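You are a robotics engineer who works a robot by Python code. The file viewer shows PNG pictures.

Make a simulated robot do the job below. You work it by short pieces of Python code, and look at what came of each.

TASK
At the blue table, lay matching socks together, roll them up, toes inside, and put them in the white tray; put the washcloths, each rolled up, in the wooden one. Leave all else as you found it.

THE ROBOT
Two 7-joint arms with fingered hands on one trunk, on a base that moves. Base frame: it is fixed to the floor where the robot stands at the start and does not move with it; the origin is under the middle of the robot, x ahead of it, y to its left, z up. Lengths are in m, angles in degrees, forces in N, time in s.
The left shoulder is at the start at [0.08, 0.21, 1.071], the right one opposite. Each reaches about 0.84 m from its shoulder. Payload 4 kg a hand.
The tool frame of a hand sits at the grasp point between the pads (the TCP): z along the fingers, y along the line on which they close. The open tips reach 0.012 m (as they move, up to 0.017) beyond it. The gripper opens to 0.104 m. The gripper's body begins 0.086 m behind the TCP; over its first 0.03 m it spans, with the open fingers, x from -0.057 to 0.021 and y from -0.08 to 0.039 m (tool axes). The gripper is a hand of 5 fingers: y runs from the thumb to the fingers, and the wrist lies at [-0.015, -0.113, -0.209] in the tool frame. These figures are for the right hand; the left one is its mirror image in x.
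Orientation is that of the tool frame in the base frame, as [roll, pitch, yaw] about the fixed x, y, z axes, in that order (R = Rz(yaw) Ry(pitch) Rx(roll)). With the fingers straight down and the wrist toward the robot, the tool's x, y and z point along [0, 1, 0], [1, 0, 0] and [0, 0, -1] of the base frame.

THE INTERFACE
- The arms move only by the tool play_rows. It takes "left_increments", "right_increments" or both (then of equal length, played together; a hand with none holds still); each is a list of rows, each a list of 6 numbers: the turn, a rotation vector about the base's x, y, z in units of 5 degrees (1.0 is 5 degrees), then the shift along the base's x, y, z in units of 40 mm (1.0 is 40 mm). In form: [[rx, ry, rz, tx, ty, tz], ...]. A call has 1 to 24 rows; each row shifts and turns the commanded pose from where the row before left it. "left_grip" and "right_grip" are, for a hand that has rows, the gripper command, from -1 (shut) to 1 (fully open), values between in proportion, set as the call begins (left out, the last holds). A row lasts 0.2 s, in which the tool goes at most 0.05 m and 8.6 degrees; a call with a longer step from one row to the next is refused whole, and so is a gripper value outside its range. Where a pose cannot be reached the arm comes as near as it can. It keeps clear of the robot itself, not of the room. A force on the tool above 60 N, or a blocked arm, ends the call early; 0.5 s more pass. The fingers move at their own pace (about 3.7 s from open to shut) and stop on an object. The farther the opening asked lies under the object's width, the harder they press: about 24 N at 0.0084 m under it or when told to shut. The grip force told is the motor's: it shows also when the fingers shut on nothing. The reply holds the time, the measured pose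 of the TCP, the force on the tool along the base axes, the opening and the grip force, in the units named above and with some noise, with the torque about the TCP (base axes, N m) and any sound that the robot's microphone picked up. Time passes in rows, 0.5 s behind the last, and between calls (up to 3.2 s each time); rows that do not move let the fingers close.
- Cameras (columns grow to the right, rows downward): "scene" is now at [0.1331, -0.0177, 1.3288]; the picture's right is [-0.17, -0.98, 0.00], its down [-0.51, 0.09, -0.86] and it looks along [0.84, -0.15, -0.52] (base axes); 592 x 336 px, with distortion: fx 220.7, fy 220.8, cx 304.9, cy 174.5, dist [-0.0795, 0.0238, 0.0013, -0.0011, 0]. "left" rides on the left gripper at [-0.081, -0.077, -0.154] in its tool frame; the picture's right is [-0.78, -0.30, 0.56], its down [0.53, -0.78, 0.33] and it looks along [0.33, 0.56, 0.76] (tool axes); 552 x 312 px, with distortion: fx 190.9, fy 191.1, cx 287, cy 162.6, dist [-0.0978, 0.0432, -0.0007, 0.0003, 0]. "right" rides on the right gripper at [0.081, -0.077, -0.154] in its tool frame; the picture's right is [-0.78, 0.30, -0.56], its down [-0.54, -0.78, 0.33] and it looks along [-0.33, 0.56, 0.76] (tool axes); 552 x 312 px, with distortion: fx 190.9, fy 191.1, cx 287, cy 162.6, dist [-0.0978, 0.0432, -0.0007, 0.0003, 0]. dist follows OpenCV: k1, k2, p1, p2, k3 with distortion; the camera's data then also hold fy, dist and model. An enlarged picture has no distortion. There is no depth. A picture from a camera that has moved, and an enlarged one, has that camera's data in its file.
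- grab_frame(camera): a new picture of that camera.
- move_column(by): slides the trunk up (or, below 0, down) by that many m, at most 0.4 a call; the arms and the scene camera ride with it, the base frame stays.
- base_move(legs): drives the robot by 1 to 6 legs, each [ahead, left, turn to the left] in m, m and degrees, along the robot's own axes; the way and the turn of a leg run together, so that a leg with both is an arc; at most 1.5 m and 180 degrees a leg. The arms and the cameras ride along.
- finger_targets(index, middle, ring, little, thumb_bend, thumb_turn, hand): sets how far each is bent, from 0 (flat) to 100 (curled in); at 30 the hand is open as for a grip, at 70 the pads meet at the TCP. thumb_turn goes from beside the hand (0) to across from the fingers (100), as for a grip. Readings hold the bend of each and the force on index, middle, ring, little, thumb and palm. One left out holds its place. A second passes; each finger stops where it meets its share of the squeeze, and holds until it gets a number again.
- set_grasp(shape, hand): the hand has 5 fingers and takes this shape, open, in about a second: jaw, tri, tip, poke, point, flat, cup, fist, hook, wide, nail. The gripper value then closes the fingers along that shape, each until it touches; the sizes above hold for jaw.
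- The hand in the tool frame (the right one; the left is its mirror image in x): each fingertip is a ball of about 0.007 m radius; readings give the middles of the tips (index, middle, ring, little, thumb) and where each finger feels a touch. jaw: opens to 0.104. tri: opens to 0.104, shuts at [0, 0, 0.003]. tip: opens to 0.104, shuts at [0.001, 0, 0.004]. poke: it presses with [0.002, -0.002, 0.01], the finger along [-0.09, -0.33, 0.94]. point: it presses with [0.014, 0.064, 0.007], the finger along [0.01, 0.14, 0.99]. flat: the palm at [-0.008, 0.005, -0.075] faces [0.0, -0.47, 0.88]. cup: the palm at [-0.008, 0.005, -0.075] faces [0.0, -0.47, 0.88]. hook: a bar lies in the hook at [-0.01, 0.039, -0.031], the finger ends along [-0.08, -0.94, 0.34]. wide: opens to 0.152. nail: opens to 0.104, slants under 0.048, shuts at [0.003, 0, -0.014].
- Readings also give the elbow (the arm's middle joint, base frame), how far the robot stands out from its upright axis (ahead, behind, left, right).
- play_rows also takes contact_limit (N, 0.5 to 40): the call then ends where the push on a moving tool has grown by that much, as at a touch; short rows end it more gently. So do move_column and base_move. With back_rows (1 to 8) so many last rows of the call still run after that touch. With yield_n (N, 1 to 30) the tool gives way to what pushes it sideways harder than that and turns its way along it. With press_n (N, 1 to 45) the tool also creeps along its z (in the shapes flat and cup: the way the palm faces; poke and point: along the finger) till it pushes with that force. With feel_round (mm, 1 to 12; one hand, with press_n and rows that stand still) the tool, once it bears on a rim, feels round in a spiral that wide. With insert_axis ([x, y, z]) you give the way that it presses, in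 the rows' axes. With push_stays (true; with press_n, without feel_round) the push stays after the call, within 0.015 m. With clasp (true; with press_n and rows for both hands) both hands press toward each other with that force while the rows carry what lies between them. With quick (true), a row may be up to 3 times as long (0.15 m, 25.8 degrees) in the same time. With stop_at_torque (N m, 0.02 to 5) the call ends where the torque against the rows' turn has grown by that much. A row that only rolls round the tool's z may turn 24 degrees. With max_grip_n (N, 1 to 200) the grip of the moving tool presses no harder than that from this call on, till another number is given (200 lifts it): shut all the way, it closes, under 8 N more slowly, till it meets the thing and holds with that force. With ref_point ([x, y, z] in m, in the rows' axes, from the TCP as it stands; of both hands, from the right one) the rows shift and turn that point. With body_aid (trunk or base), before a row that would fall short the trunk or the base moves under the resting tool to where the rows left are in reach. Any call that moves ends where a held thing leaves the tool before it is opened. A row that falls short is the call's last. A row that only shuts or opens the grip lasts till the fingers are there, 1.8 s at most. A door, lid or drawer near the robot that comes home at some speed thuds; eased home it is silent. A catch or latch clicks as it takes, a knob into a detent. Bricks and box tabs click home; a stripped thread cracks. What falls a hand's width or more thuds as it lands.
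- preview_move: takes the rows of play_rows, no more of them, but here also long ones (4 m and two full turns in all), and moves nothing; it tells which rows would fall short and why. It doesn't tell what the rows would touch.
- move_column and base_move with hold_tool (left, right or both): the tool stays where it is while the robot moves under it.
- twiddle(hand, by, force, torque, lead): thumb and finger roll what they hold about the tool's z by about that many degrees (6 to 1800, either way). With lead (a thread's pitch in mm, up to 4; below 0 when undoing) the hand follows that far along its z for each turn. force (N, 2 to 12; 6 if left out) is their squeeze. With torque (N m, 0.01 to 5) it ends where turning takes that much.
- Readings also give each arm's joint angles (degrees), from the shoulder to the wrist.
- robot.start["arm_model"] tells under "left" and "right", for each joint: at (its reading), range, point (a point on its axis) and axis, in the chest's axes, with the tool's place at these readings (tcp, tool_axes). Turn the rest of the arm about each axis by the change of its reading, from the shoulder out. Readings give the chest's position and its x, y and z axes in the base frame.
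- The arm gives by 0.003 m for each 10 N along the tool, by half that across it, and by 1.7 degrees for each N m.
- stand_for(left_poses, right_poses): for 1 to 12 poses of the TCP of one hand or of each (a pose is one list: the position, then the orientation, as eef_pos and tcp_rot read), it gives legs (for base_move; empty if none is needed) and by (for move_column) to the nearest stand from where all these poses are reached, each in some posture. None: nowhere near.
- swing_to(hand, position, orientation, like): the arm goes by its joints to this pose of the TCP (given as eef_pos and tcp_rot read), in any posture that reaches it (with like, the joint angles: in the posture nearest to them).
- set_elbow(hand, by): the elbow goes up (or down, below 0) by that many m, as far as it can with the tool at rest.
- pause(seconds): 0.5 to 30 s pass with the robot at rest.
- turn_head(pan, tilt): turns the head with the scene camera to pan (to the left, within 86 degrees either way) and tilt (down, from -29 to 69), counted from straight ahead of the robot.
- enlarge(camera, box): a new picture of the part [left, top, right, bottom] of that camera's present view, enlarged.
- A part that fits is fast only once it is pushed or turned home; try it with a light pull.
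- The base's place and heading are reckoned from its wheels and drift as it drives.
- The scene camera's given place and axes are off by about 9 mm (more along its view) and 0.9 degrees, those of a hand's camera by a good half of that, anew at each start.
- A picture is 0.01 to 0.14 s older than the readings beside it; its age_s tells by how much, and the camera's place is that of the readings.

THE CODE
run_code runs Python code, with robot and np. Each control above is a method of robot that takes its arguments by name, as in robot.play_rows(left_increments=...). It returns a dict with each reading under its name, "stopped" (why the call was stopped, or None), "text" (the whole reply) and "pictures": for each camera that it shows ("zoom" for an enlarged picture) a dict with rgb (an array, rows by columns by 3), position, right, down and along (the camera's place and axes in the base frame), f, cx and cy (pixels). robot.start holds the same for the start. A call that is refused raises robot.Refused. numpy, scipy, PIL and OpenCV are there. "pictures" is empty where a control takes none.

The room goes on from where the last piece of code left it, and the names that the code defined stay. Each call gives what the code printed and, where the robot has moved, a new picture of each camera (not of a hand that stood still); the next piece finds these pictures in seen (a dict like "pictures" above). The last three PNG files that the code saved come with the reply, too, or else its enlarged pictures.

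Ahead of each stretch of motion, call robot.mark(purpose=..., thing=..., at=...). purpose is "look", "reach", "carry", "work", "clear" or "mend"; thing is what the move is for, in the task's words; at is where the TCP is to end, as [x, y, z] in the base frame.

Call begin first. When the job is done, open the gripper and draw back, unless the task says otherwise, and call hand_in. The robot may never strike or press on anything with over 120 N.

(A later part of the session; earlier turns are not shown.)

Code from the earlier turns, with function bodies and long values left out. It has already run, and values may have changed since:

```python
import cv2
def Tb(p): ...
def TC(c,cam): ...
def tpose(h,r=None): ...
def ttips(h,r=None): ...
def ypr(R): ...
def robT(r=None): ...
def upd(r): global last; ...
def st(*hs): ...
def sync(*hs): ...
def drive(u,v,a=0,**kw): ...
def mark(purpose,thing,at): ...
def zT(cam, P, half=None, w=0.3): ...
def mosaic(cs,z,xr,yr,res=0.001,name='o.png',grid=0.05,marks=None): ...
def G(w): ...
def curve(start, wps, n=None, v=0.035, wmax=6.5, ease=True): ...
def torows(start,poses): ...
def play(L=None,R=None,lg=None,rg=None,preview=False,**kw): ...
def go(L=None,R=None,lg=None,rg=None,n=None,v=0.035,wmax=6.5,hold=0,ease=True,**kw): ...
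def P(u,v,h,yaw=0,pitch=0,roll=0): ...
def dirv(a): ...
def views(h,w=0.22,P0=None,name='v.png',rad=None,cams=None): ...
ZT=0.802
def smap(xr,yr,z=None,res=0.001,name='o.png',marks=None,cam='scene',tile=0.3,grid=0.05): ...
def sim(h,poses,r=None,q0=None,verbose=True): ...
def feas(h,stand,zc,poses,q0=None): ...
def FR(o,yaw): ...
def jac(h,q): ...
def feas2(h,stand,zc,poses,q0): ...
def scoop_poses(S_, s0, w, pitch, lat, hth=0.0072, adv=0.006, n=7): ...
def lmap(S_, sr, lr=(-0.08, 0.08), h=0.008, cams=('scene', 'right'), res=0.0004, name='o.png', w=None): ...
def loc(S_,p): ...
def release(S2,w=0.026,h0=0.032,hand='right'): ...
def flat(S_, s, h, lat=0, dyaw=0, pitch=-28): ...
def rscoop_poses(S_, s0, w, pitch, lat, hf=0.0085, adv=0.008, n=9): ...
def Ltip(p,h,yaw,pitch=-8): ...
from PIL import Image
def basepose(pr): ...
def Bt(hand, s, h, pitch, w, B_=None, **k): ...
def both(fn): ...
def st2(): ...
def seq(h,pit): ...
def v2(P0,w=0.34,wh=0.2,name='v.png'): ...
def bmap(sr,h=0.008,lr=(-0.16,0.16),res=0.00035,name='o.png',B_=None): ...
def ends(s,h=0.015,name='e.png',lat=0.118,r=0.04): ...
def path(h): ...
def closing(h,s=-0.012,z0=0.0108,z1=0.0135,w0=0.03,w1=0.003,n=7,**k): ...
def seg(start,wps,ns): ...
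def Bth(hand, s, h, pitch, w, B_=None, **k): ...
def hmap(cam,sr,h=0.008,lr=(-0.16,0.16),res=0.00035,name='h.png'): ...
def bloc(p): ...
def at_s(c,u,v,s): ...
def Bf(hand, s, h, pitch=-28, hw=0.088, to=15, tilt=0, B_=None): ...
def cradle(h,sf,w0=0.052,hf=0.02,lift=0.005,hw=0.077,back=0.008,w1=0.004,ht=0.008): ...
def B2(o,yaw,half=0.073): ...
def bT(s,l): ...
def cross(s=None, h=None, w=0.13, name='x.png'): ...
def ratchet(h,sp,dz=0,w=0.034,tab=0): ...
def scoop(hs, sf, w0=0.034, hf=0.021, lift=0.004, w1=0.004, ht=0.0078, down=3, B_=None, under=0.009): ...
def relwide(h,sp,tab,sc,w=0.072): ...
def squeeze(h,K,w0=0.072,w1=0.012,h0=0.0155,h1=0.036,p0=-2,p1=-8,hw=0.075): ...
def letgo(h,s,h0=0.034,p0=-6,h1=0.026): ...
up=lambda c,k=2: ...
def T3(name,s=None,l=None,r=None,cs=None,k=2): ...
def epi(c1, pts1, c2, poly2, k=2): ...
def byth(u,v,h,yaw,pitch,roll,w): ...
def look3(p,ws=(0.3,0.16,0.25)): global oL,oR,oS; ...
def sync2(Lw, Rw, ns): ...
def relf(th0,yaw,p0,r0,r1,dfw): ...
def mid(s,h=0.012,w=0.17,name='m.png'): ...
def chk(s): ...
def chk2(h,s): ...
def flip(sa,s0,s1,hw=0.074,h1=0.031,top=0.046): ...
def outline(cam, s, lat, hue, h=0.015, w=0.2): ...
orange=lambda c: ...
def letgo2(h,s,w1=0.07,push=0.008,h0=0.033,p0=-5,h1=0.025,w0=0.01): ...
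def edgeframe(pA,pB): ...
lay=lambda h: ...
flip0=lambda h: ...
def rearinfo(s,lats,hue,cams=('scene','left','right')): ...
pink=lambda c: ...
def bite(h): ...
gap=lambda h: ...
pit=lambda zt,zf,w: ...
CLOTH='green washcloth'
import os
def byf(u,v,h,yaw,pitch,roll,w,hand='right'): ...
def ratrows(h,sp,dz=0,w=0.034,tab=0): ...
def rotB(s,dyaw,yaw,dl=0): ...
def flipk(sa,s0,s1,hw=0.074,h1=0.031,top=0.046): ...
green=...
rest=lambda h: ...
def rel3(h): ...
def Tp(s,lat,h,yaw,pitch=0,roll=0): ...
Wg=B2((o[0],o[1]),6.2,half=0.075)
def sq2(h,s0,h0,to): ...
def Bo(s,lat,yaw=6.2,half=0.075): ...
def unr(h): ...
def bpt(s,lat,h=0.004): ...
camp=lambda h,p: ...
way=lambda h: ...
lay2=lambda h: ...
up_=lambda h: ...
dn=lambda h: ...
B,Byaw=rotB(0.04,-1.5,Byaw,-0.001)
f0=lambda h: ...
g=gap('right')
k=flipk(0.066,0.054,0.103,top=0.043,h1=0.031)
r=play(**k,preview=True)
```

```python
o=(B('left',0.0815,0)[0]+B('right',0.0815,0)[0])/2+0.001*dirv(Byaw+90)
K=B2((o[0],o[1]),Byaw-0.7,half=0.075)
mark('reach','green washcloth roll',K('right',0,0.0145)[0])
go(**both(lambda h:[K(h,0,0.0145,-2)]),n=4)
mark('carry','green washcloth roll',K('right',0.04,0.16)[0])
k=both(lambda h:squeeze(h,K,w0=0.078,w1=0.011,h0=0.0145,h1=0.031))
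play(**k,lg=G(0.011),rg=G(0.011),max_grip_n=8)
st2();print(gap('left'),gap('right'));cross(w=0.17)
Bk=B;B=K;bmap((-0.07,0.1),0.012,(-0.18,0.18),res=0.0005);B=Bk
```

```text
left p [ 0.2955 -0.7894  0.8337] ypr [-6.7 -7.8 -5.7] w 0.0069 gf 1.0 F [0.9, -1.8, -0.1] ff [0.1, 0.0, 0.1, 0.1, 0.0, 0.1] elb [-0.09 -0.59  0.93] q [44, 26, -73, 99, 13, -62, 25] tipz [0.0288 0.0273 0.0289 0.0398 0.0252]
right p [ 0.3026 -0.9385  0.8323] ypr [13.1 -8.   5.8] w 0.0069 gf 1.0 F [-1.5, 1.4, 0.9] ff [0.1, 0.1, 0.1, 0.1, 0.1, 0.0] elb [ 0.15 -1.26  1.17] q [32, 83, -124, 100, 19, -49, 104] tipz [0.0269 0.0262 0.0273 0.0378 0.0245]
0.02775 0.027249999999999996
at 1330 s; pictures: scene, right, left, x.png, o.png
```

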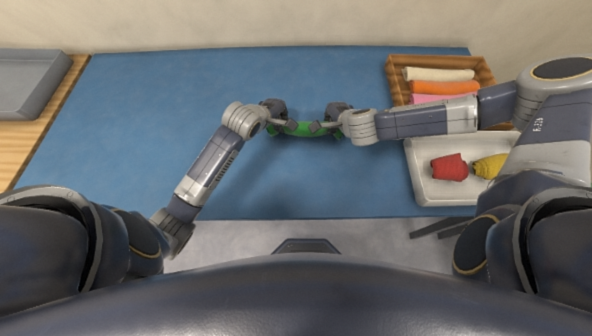

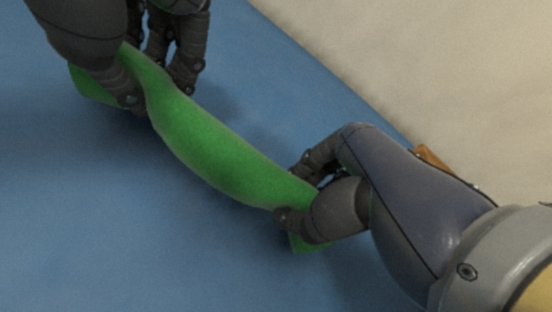

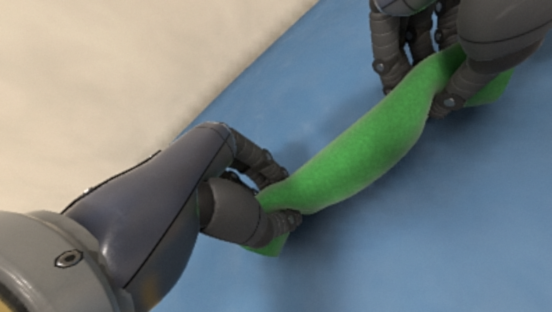

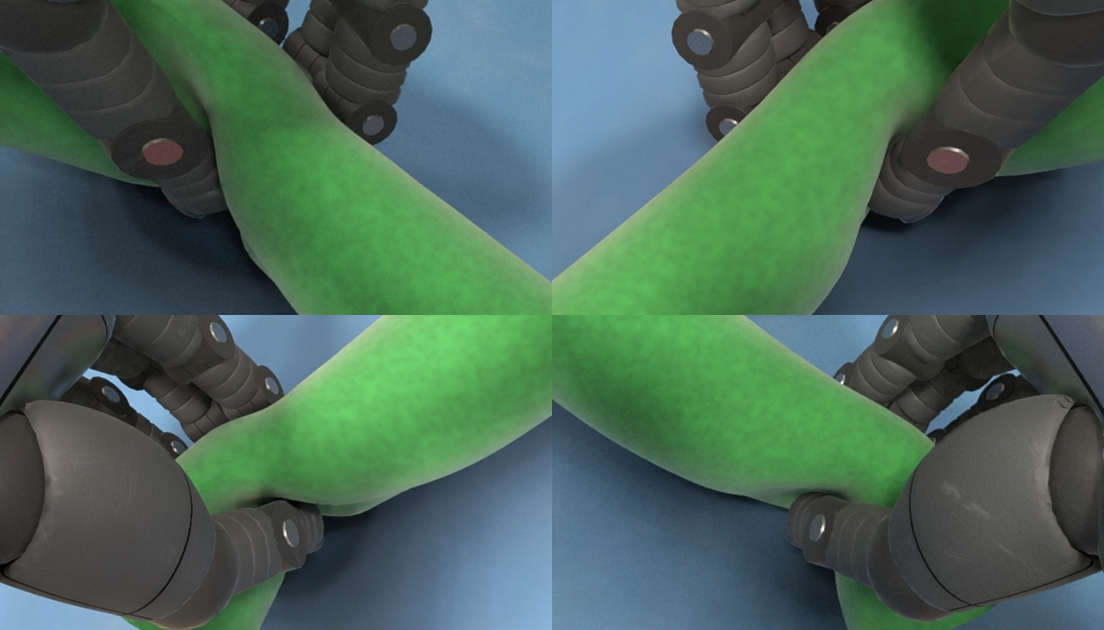

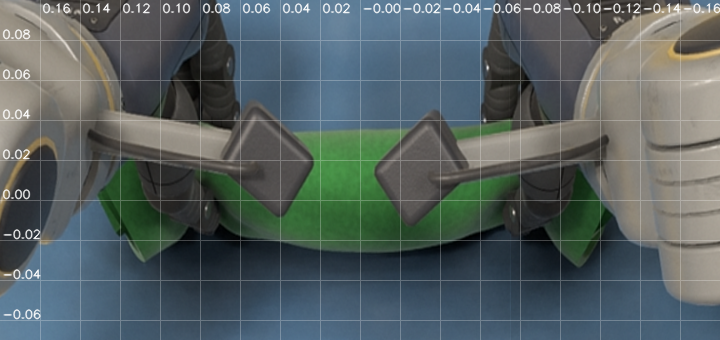

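```python
x,y,a=robT();o=np.array([x,y,0])+0.572*dirv(a)+0.005*dirv(a+90);K2=B2((o[0],o[1]),a,half=0.075)
k=sync2([K('left',0.012,0.085,-10),K2('left',0,0.155,-11)],[K('right',0.012,0.085,-10),K2('right',0,0.155,-11)],[4,4])
r=play(**k,preview=True)
if 'every row is in reach' in r['text']:
    mark('carry','green washcloth roll',[0.4,-1.3,ZT+0.155]);play(**k);print(gap('left'),gap('right'))
    drive(-0.173,-1.272,5.4);st2();print(gap('left'),gap('right'))
    B=Wg;ims=[]
    for cam_ in ('left','right'):
        hmap(cam_,(-0.19,0.0),0.06,(-0.22,0.22),res=0.0005,name='t.png');ims.append(np.array(Image.open('t.png'))[...,:3])
    bmap((-0.19,0.0),0.06,(-0.22,0.22),res=0.0005,name='t.png');ims.append(np.array(Image.open('t.png'))[...,:3])
    Image.fromarray(np.vstack(ims)).save('h.png');os.remove('t.png')
    bmap((-0.19,0.0),0.018,(-0.22,0.22),res=0.0005)
```

```text
every row is in reach
left fingertips at the last pose, as now bent (base frame): [[1.077, -0.788, 0.955], [1.075, -0.771, 0.955], [1.068, -0.754, 0.956], [1.067, -0.738, 0.967], [1.049, -0.785, 0.95]]
right fingertips at the last pose, as now bent (base frame): [[1.11, -0.917, 0.954], [1.116, -0.934, 0.952], [1.116, -0.951, 0.953], [1.123, -0.967, 0.965], [1.087, -0.933, 0.949]]
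0.02775 0.027749999999999997
robot in T [-0.1706 -1.2716  5.8   ] took 2.9
left p [ 0.392  -1.139   0.9576] ypr [ -4.6 -11.1  -4.9] w 0.0069 gf 0.5 F [0.6, -2.4, -0.7] ff [0.0, 0.0, 0.0, 0.1, 0.0, 0.0] elb [ 0.05 -0.92  0.99] q [29, 47, -60, 99, 23, -75, 33] tipz [0.1533 0.1519 0.1533 0.164  0.148 ]
right p [ 0.4051 -1.2878  0.9555] ypr [ 15.8 -10.8   5.4] w 0.0071 gf 0.0 F [-1.3, 1.9, 1.2] ff [0.0, 0.0, 0.0, 0.1, 0.0, 0.0] elb [ 0.18 -1.61  1.28] q [32, 104, -116, 99, 44, -40, 91] tipz [0.1506 0.15   0.1509 0.1615 0.1472]
0.02775 0.027749999999999997
at 1335 s; pictures: scene, right, left, h.png, o.png
```

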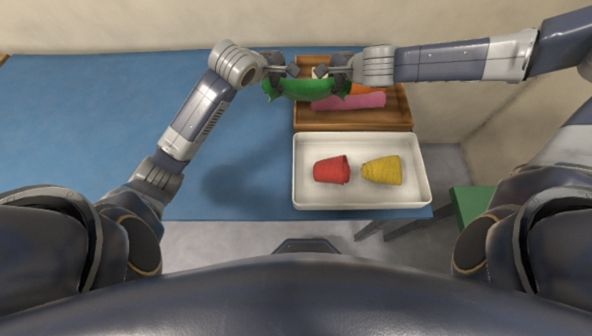

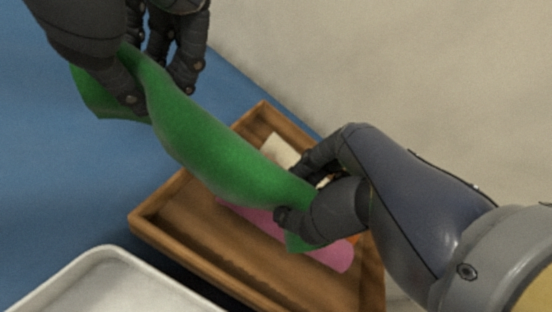

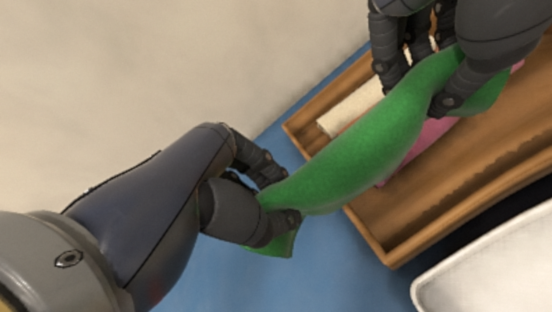

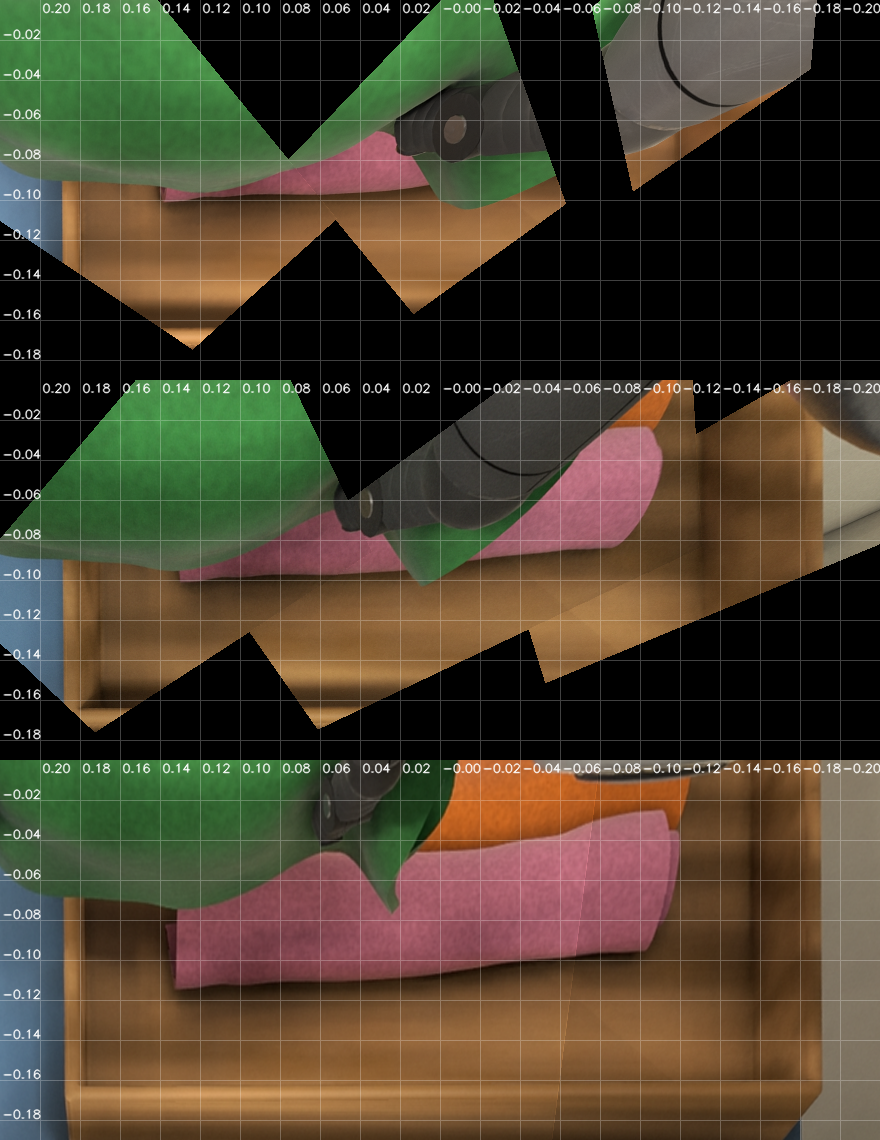

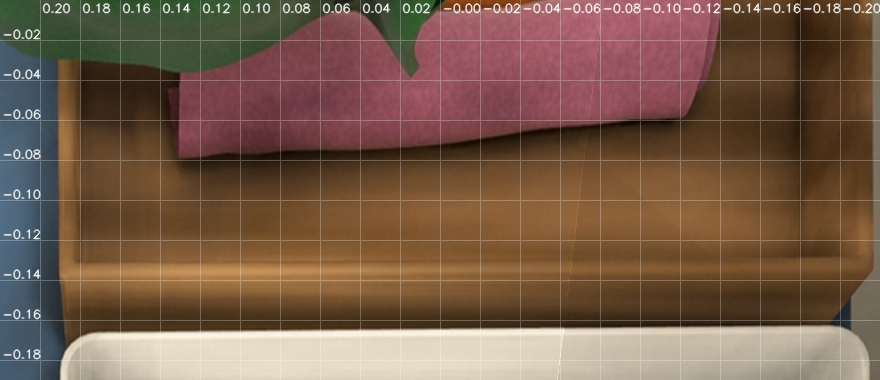

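```python
st2()
```

```text
left p [ 0.392  -1.139   0.9576] ypr [ -4.6 -11.1  -4.9] w 0.0069 gf 0.5 F [0.6, -2.4, -0.7] ff [0.0, 0.0, 0.0, 0.1, 0.0, 0.0] elb [ 0.05 -0.92  0.99] q [29, 47, -60, 99, 23, -75, 33] tipz [0.1533 0.1519 0.1533 0.164  0.148 ]
right p [ 0.4051 -1.2878  0.9555] ypr [ 15.8 -10.8   5.4] w 0.0071 gf 0.0 F [-1.3, 1.9, 1.2] ff [0.0, 0.0, 0.0, 0.1, 0.0, 0.0] elb [ 0.18 -1.61  1.28] q [32, 104, -116, 99, 44, -40, 91] tipz [0.1506 0.15   0.1509 0.1615 0.1472]
at 1335 s; pictures: none, as the robot has not moved
```

```python
B=Wg
way=lambda h:[Wg(h,-0.085,0.13,-12,to=12),Wg(h,-0.085,0.1,-12,to=14),Wg(h,-0.09,0.075,-11,to=14),Wg(h,-0.096,0.056,-9,to=14),Wg(h,-0.102,0.042,-4,to=14),Wg(h,-0.105,0.033,1,to=14)]
play(**sync2(way('left'),way('right'),[4,3,3,2,2,2]),preview=True)
from PIL import Image
ims=[robot.grab_frame(camera=c)['pictures'][c]['rgb'] for c in ('scene','left','right')]
for c,im in zip(('scene','left','right'),ims):
    Image.fromarray(im).resize((im.shape[1]*2,im.shape[0]*2),Image.LANCZOS).save(f'/tmp/n_{c}.png')
```

```text
every row is in reach
left fingertips at the last pose, as now bent (base frame): [[1.202, -1.271, 0.831], [1.201, -1.254, 0.83], [1.194, -1.237, 0.832], [1.195, -1.221, 0.841], [1.174, -1.267, 0.832]]
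right fingertips at the last pose, as now bent (base frame): [[1.238, -1.399, 0.831], [1.244, -1.415, 0.829], [1.247, -1.432, 0.831], [1.256, -1.447, 0.842], [1.216, -1.417, 0.833]]
at 1335 s; pictures: scene, n_scene.png, n_left.png, n_right.png
```

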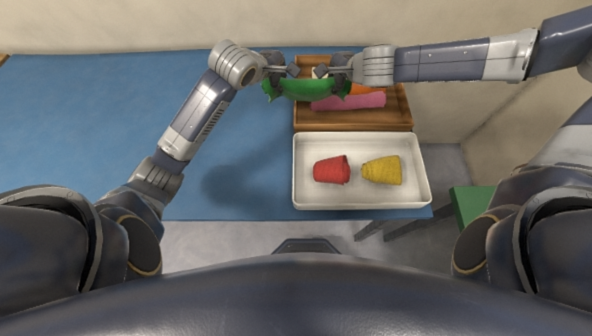

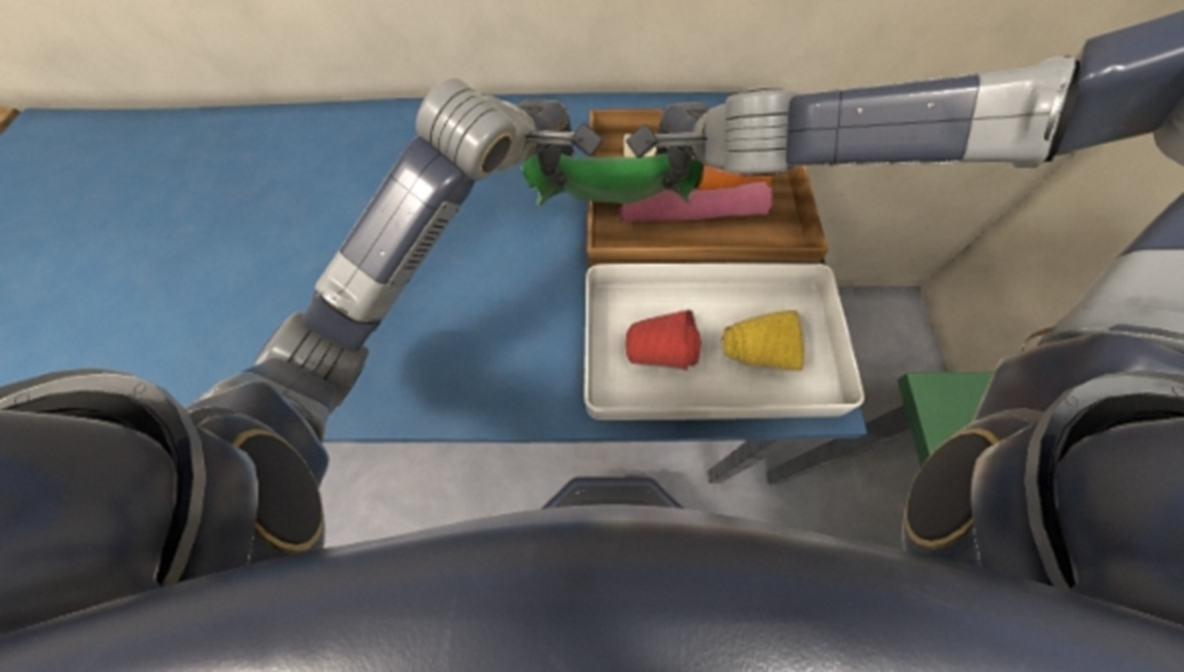

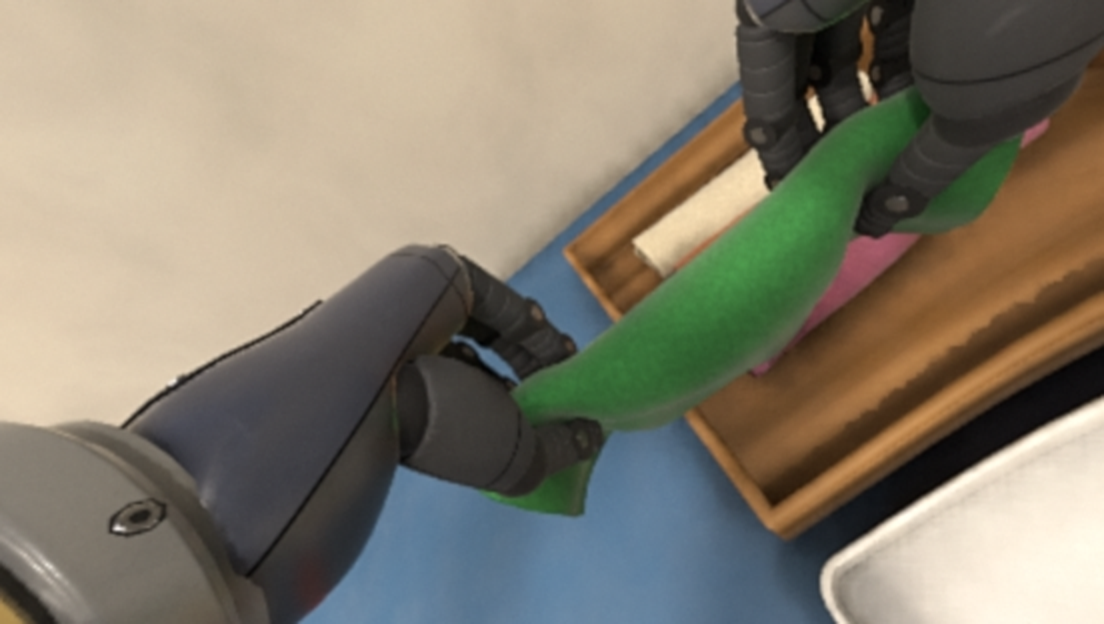

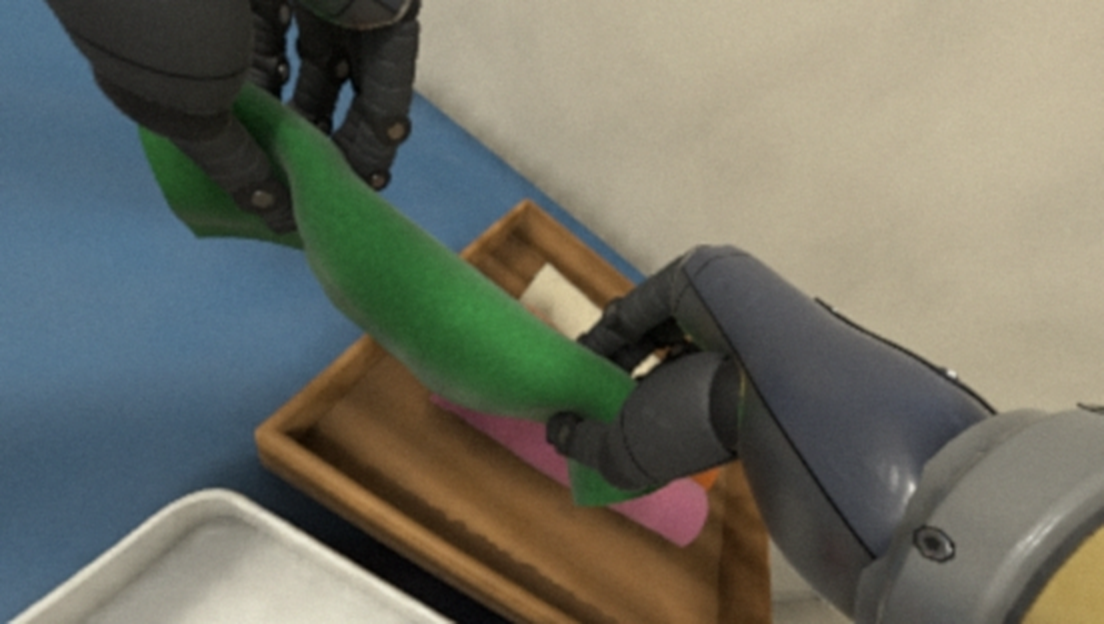

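```python
mark('carry','green washcloth roll',Wg('right',-0.105,0.033)[0])
w1=lambda h:[Wg(h,-0.088,0.13,-12,to=12),Wg(h,-0.085,0.1,-12,to=14),Wg(h,-0.09,0.075,-11,to=14)]
r=play(**sync2(w1('left'),w1('right'),[7,3,3]));print(r['stopped']);st2()
print(gap('left'),gap('right'))
cross(w=0.2)
c=zT('scene',(Wg('left',-0.09,0.03)[0]+Wg('right',-0.09,0.03)[0])/2,w=0.45);Image.fromarray(c['rgb']).save('s.png')
```

```text
None
left p [ 0.4152 -1.2828  0.8772] ypr [ -8.  -10.8  -4.3] w 0.0069 gf 0.5 F [0.6, -2.4, -0.7] ff [0.0, 0.0, 0.0, 0.1, 0.0, 0.0] elb [ 0.09 -1.    0.99] q [5, 47, -63, 78, 10, -64, 49] tipz [0.0727 0.0715 0.0732 0.0841 0.0677]
right p [ 0.4317 -1.432   0.8773] ypr [ 20.6 -10.4   4.2] w 0.0071 gf 0.5 F [-0.6, 0.3, 0.3] ff [0.1, 0.0, 0.1, 0.0, 0.0, 0.0] elb [ 0.12 -1.7   1.21] q [53, 90, -120, 90, 46, -19, 60] tipz [0.0722 0.072  0.0732 0.0842 0.0696]
0.02775 0.02735
at 1339 s; pictures: scene, right, left, x.png, s.png
```

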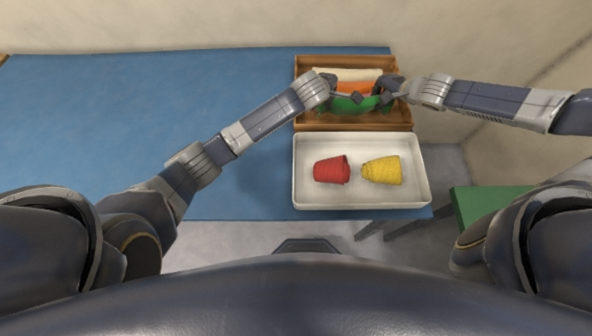

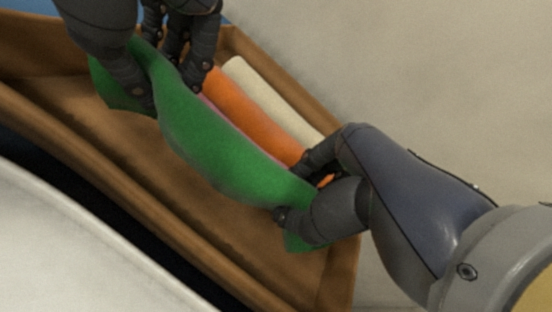

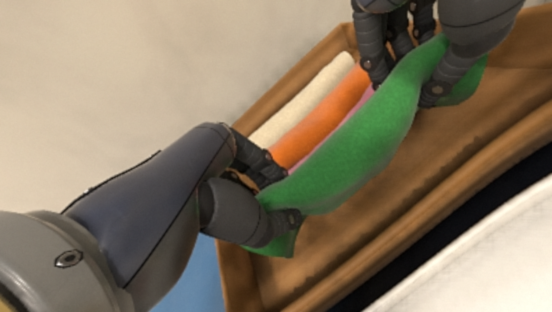

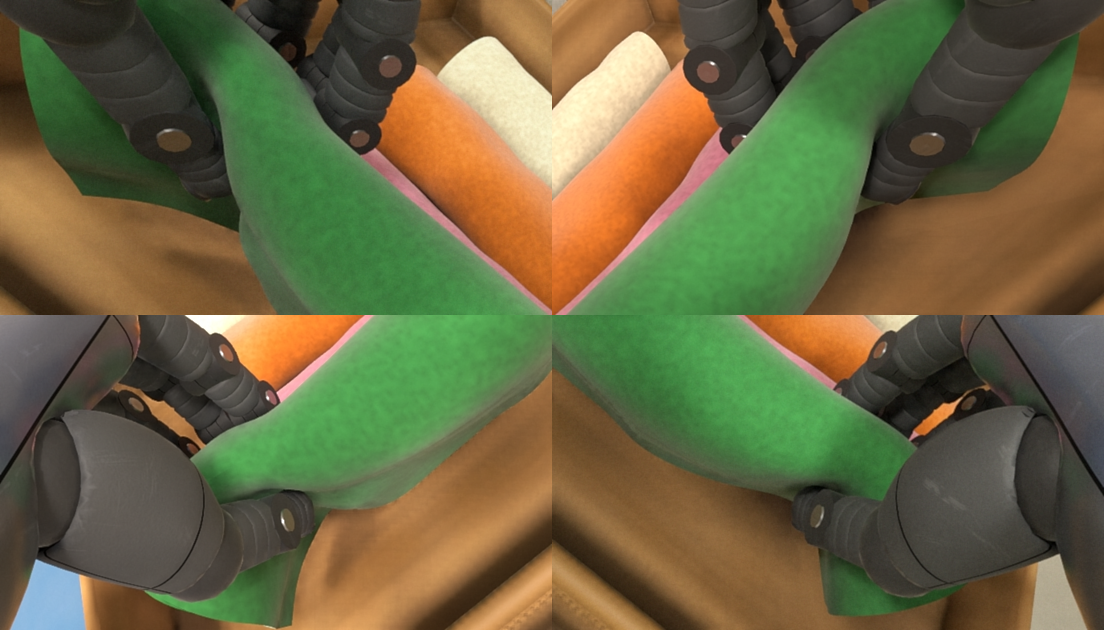

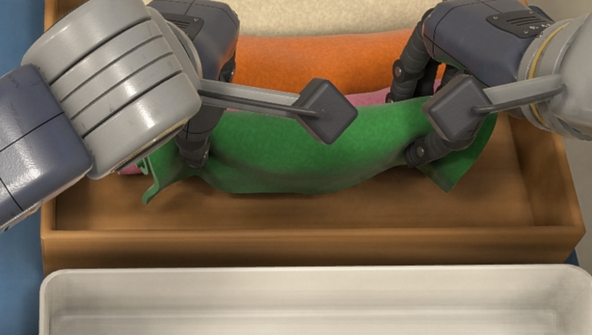

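```python
w2=lambda h:[Wg(h,-0.097,0.056,-9,to=14),Wg(h,-0.103,0.042,-4,to=14),Wg(h,-0.106,0.033,1,to=14)]
r=play(**sync2(w2('left'),w2('right'),[2,2,2]));print(r['stopped']);st2()
print(gap('left'),gap('right'))
print(np.round(bloc(ttips('left')),4) if True else '')
cross(w=0.2)
c=zT('scene',(Wg('left',-0.09,0.03)[0]+Wg('right',-0.09,0.03)[0])/2,w=0.45);Image.fromarray(c['rgb']).save('s.png')
```

```text
None
left p [ 0.3989 -1.2854  0.8353] ypr [-7.6  0.9 -7.7] w 0.0067 gf 0.3 F [0.9, -3.3, 1.5] ff [0.0, 0.1, 0.0, 0.0, 0.0, 0.1] elb [ 0.1  -1.    0.99] q [3, 48, -60, 70, 22, -65, 45] tipz [0.0292 0.0273 0.0291 0.0391 0.0297]
right p [ 0.417  -1.4343  0.8362] ypr [20.3  0.8  7.2] w 0.0071 gf 0.6 F [-2.7, 0.8, 1.9] ff [0.0, 0.1, 0.0, 0.0, 0.0, 0.0] elb [ 0.17 -1.64  1.27] q [38, 100, -140, 83, 88, -7, 42] tipz [0.0293 0.0283 0.0302 0.0402 0.0319]
0.02775 0.02695
Traceback (most recent call last):
  File "code393", line 4, in <module>
    print(np.round(bloc(ttips('left')),4) if True else '')
                   ~~~~^^^^^^^^^^^^^^^
  File "code165", line 5, in bloc
    o=(B('left',0,0)[0]+B('right',0,0)[0])/2;d=B('left',1,0)[0]-B('left',0,0)[0];l=np.cross([0,0,1],d);q=np.array(p)-o;return np.array([q@d,q@l,q[2]]).round(4)
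                                                                                                                              ~~~~~~~~^^^^^^^^^^^^^^^^
ValueError: setting an array element with a sequence. The requested array has an inhomogeneous shape after 1 dimensions. The detected shape was (3,) + inhomogeneous part.
at 1341 s; pictures: scene, right, left
```

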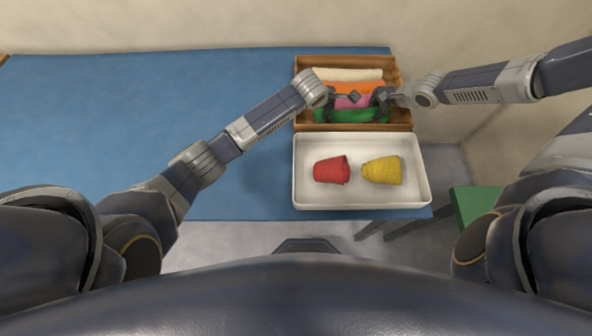

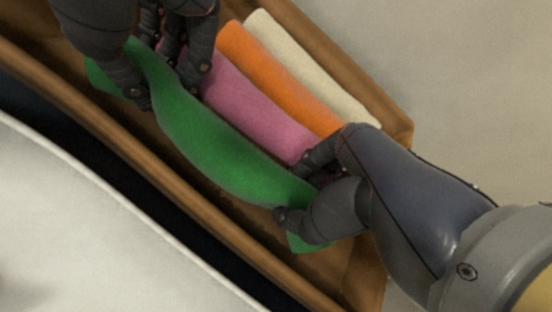

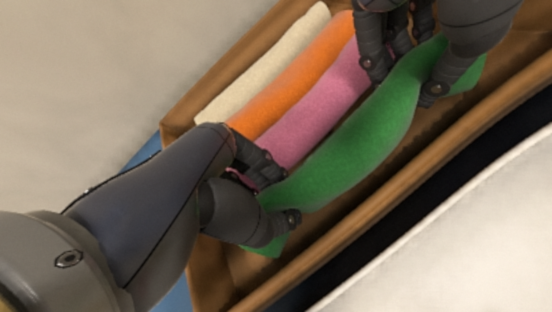

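```python
for h in ('left','right'):
    print(h,[bloc(p).tolist() for p in ttips(h)])
cross(w=0.2)
c=zT('scene',(Wg('left',-0.09,0.03)[0]+Wg('right',-0.09,0.03)[0])/2,w=0.45);Image.fromarray(c['rgb']).save('s.png')
for h in ('left','right'):
    print([ (bloc(p-[0,0,ZT]).tolist()) for p,R in rel3(h)])
```

```text
left [[-0.0987, 0.0662, 0.0292], [-0.0965, 0.0832, 0.0273], [-0.0977, 0.1009, 0.0291], [-0.0934, 0.1165, 0.0391], [-0.1257, 0.0767, 0.0297]]
right [[-0.0961, -0.0666, 0.0293], [-0.0932, -0.0832, 0.0283], [-0.096, -0.1, 0.0302], [-0.0906, -0.1176, 0.0402], [-0.1218, -0.0772, 0.0319]]
[[-0.1139, 0.075, -0.7693], [-0.1127, 0.075, -0.7693], [-0.1095, 0.075, -0.7694], [-0.1064, 0.075, -0.769], [-0.1038, 0.075, -0.7666], [-0.1008, 0.075, -0.7639], [-0.0983, 0.075, -0.7611], [-0.0953, 0.075, -0.7586], [-0.0943, 0.075, -0.7563]]
[[-0.1139, -0.075, -0.7693], [-0.1127, -0.075, -0.7693], [-0.1095, -0.075, -0.7694], [-0.1064, -0.075, -0.769], [-0.1038, -0.075, -0.7666], [-0.1008, -0.075, -0.7639], [-0.0983, -0.075, -0.7611], [-0.0953, -0.075, -0.7586], [-0.0943, -0.075, -0.7563]]
at 1341 s; pictures: x.png, s.png
```

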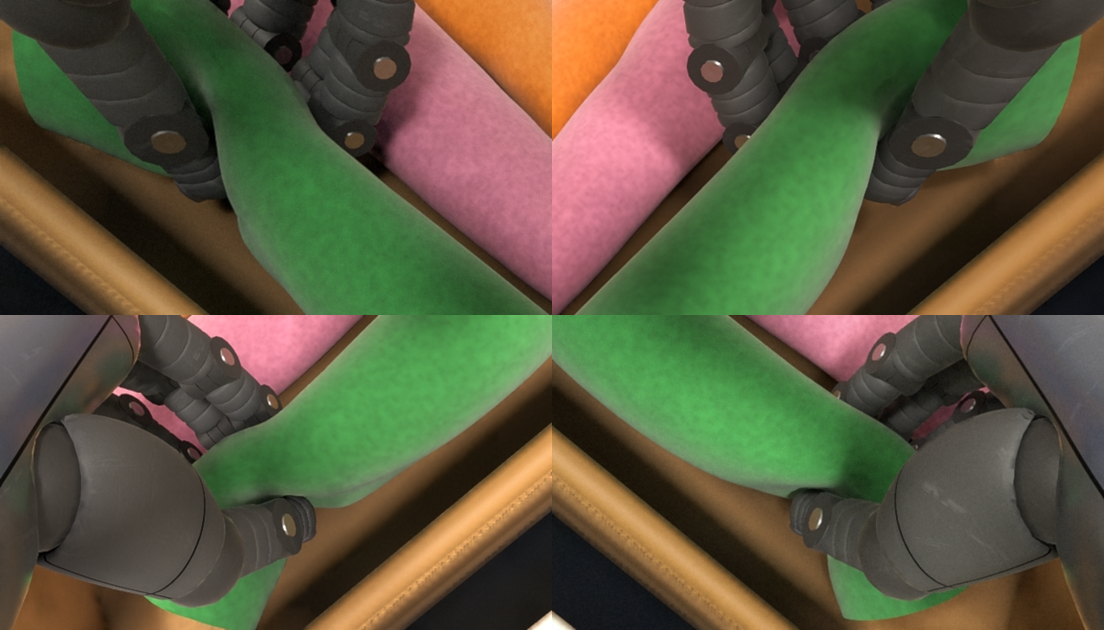

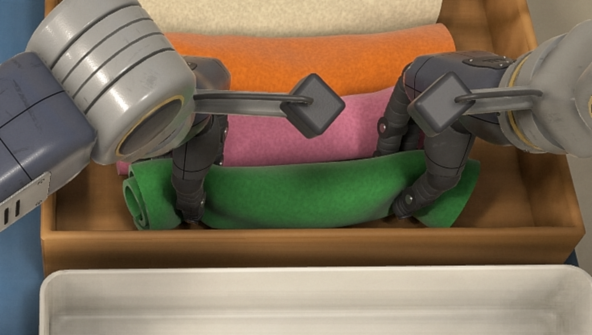

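```python
def rel4(h):
    ws=[0.016,0.019,0.024,0.03,0.035,0.04,0.045,0.05,0.052];ps=[1,1,1,0,-2,-4,-6,-7,-8];out=[]
    for i,(w_,p) in enumerate(zip(ws,ps)):
        g=i/8;st_=-0.1215-0.003*g;ht=0.029+0.008*max(0,(i-3)/5);d=w_+0.015
        out.append(Bt(h,st_+d*np.cos(np.radians(p)),ht-d*np.sin(np.radians(p)),p,w_,to=14))
    return out
print([bloc(p).tolist() for p,R in rel4('left')])
mark('clear','green washcloth roll',Wg('right',-0.135,0.165)[0])
r=play(**both(rel4),lg=G(0.052),rg=G(0.052));print(r['stopped']);st2()
for h in ('left','right'):
    print(h,[bloc(p).tolist() for p in ttips(h)])
cross(w=0.2)
c=zT('scene',(Wg('left',-0.09,0.03)[0]+Wg('right',-0.09,0.03)[0])/2,w=0.45);Image.fromarray(c['rgb']).save('s.png')
```

```text
[[-0.1054, 0.075, 0.0327], [-0.1042, 0.075, 0.0327], [-0.102, 0.075, 0.0326], [-0.0993, 0.075, 0.033], [-0.0973, 0.075, 0.0355], [-0.0953, 0.075, 0.0381], [-0.0933, 0.075, 0.041], [-0.0913, 0.075, 0.0434], [-0.0908, 0.075, 0.0457]]
None
left p [ 0.4139 -1.2827  0.848 ] ypr [-7.8 -7.8 -5. ] w 0.0515 gf 0.0 F [-0.4, -2.4, -0.2] ff [0.1, 0.1, 0.0, 0.0, 0.1, 0.0] elb [ 0.09 -1.    0.99] q [5, 46, -63, 74, 12, -61, 49] tipz [0.0473 0.0452 0.0478 0.0592 0.0389]
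right p [ 0.4308 -1.4324  0.8491] ypr [20.4 -7.7  5.2] w 0.0514 gf 0.1 F [-1.8, 0.1, -0.3] ff [0.0, 0.1, 0.1, 0.0, 0.1, 0.1] elb [ 0.13 -1.7   1.2 ] q [51, 88, -122, 86, 51, -18, 55] tipz [0.0479 0.0468 0.0482 0.0602 0.0396]
left [[-0.0604, 0.061, 0.0473], [-0.0565, 0.0778, 0.0452], [-0.0529, 0.0944, 0.0478], [-0.0468, 0.1099, 0.0592], [-0.1237, 0.0842, 0.0389]]
right [[-0.0596, -0.0608, 0.0479], [-0.0562, -0.077, 0.0468], [-0.0512, -0.0933, 0.0482], [-0.0463, -0.1084, 0.0602], [-0.1234, -0.0837, 0.0396]]
at 1344 s; pictures: scene, right, left, x.png, s.png
```

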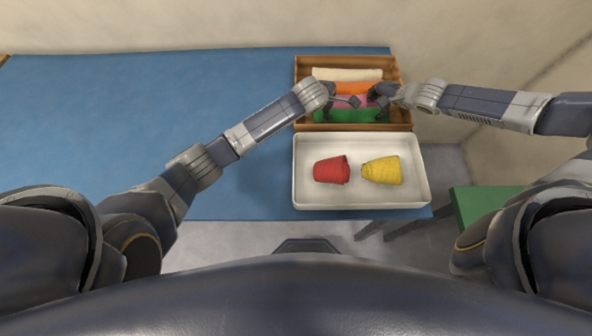

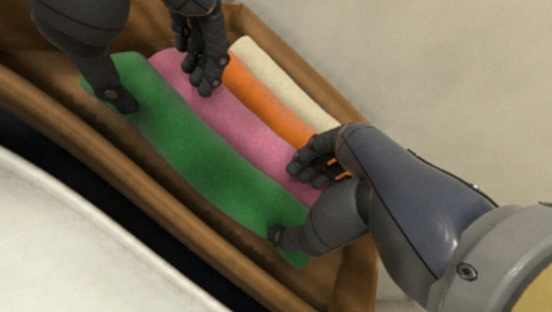

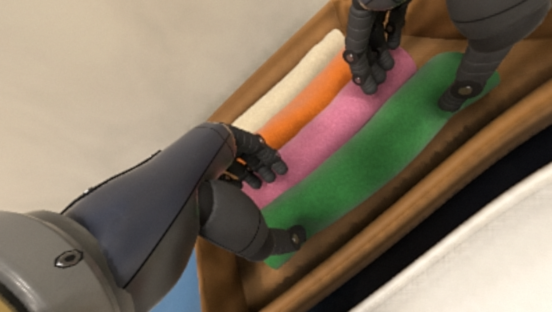

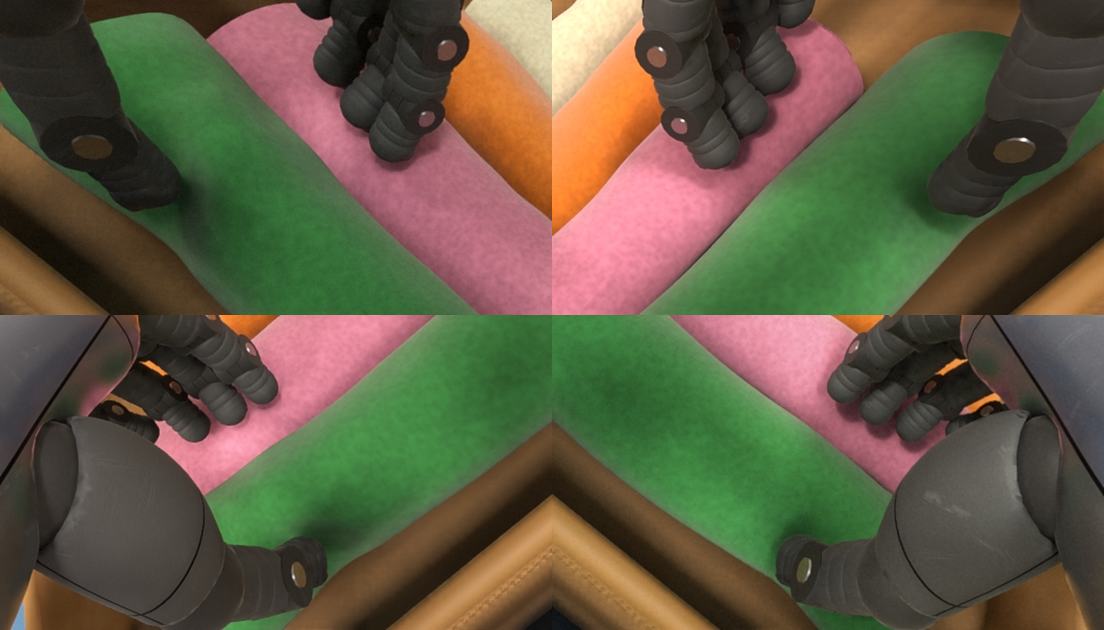

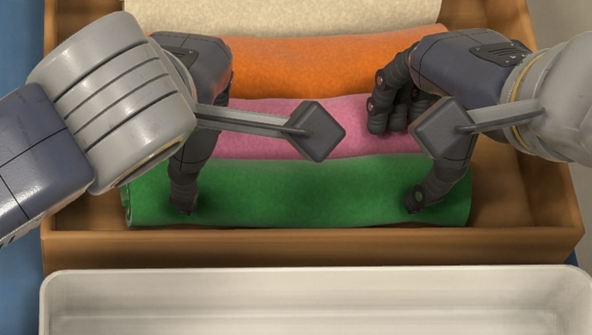

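```python
up=lambda h:[Wg(h,-0.09,0.075,-8,to=14),Wg(h,-0.1,0.125,-8,to=12),Wg(h,-0.125,0.165,-8)]
Lw=up('left')+[Tp(-0.135,0.2,0.175,-28,-5,-3),Tp(-0.12,0.33,0.17,-50)]
Rw=up('right')+[Tp(-0.14,-0.17,0.175,28,-5,3),Tp(-0.13,-0.27,0.175,50)]
sq=sync2(Lw,Rw,[2,2,2,6,6])
pv=play(**sq,preview=True)
```

```text
every row is in reach
left fingertips at the last pose, as now bent (base frame): [[1.139, -1.056, 0.968], [1.149, -1.042, 0.968], [1.159, -1.028, 0.972], [1.17, -1.017, 0.984], [1.088, -1.012, 0.969]]
right fingertips at the last pose, as now bent (base frame): [[1.268, -1.582, 0.974], [1.284, -1.589, 0.974], [1.299, -1.596, 0.977], [1.313, -1.6, 0.99], [1.245, -1.645, 0.975]]
at 1344 s; pictures: scene
```

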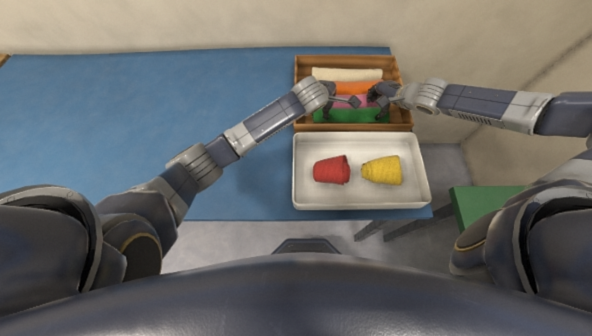

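```python
mark('clear','green washcloth roll',Rw[-1][0])
r=play(L=sq['L'][:5],R=sq['R'][:5]);print(r['stopped'])
if not r['stopped']:
    r=play(L=sq['L'][5:],R=sq['R'][5:],lg=G(0.09),rg=G(0.09));print(r['stopped'])
st2()
a=zT('left',Wg('left',-0.02,0.025,hw=0.125)[0],w=0.34);b=zT('right',Wg('right',-0.02,0.025,hw=0.125)[0],w=0.34)
Image.fromarray(np.vstack([cv2.resize(a['rgb'],(1104,624),interpolation=cv2.INTER_CUBIC),cv2.resize(b['rgb'],(1104,624),interpolation=cv2.INTER_CUBIC)])).save('e.png')
bmap((-0.48,0.2),0.03,(-0.24,0.24),res=0.0007)
```

```text
None
None
left p [ 0.359  -1.042   0.9718] ypr [-43.6  -0.1   0.1] w 0.0897 gf 0.0 F [-1.0, -1.1, 0.5] ff [0.1, 0.1, 0.1, 0.0, 0.1, 0.0] elb [ 0.04 -0.87  1.02] q [41, 57, -52, 87, 64, -85, -24] tipz [0.1654 0.1664 0.1693 0.1861 0.1666]
right p [ 0.4138 -1.6393  0.978 ] ypr [56.3  0.   0.2] w 0.0902 gf 0.0 F [-0.8, 0.0, 0.5] ff [0.0, 0.1, 0.0, 0.1, 0.1, 0.1] elb [ 0.06 -1.74  1.16] q [66, 83, -80, 58, 112, -76, -63] tipz [0.1718 0.1722 0.1758 0.1925 0.173 ]
at 1350 s; pictures: scene, right, left, e.png, o.png
```

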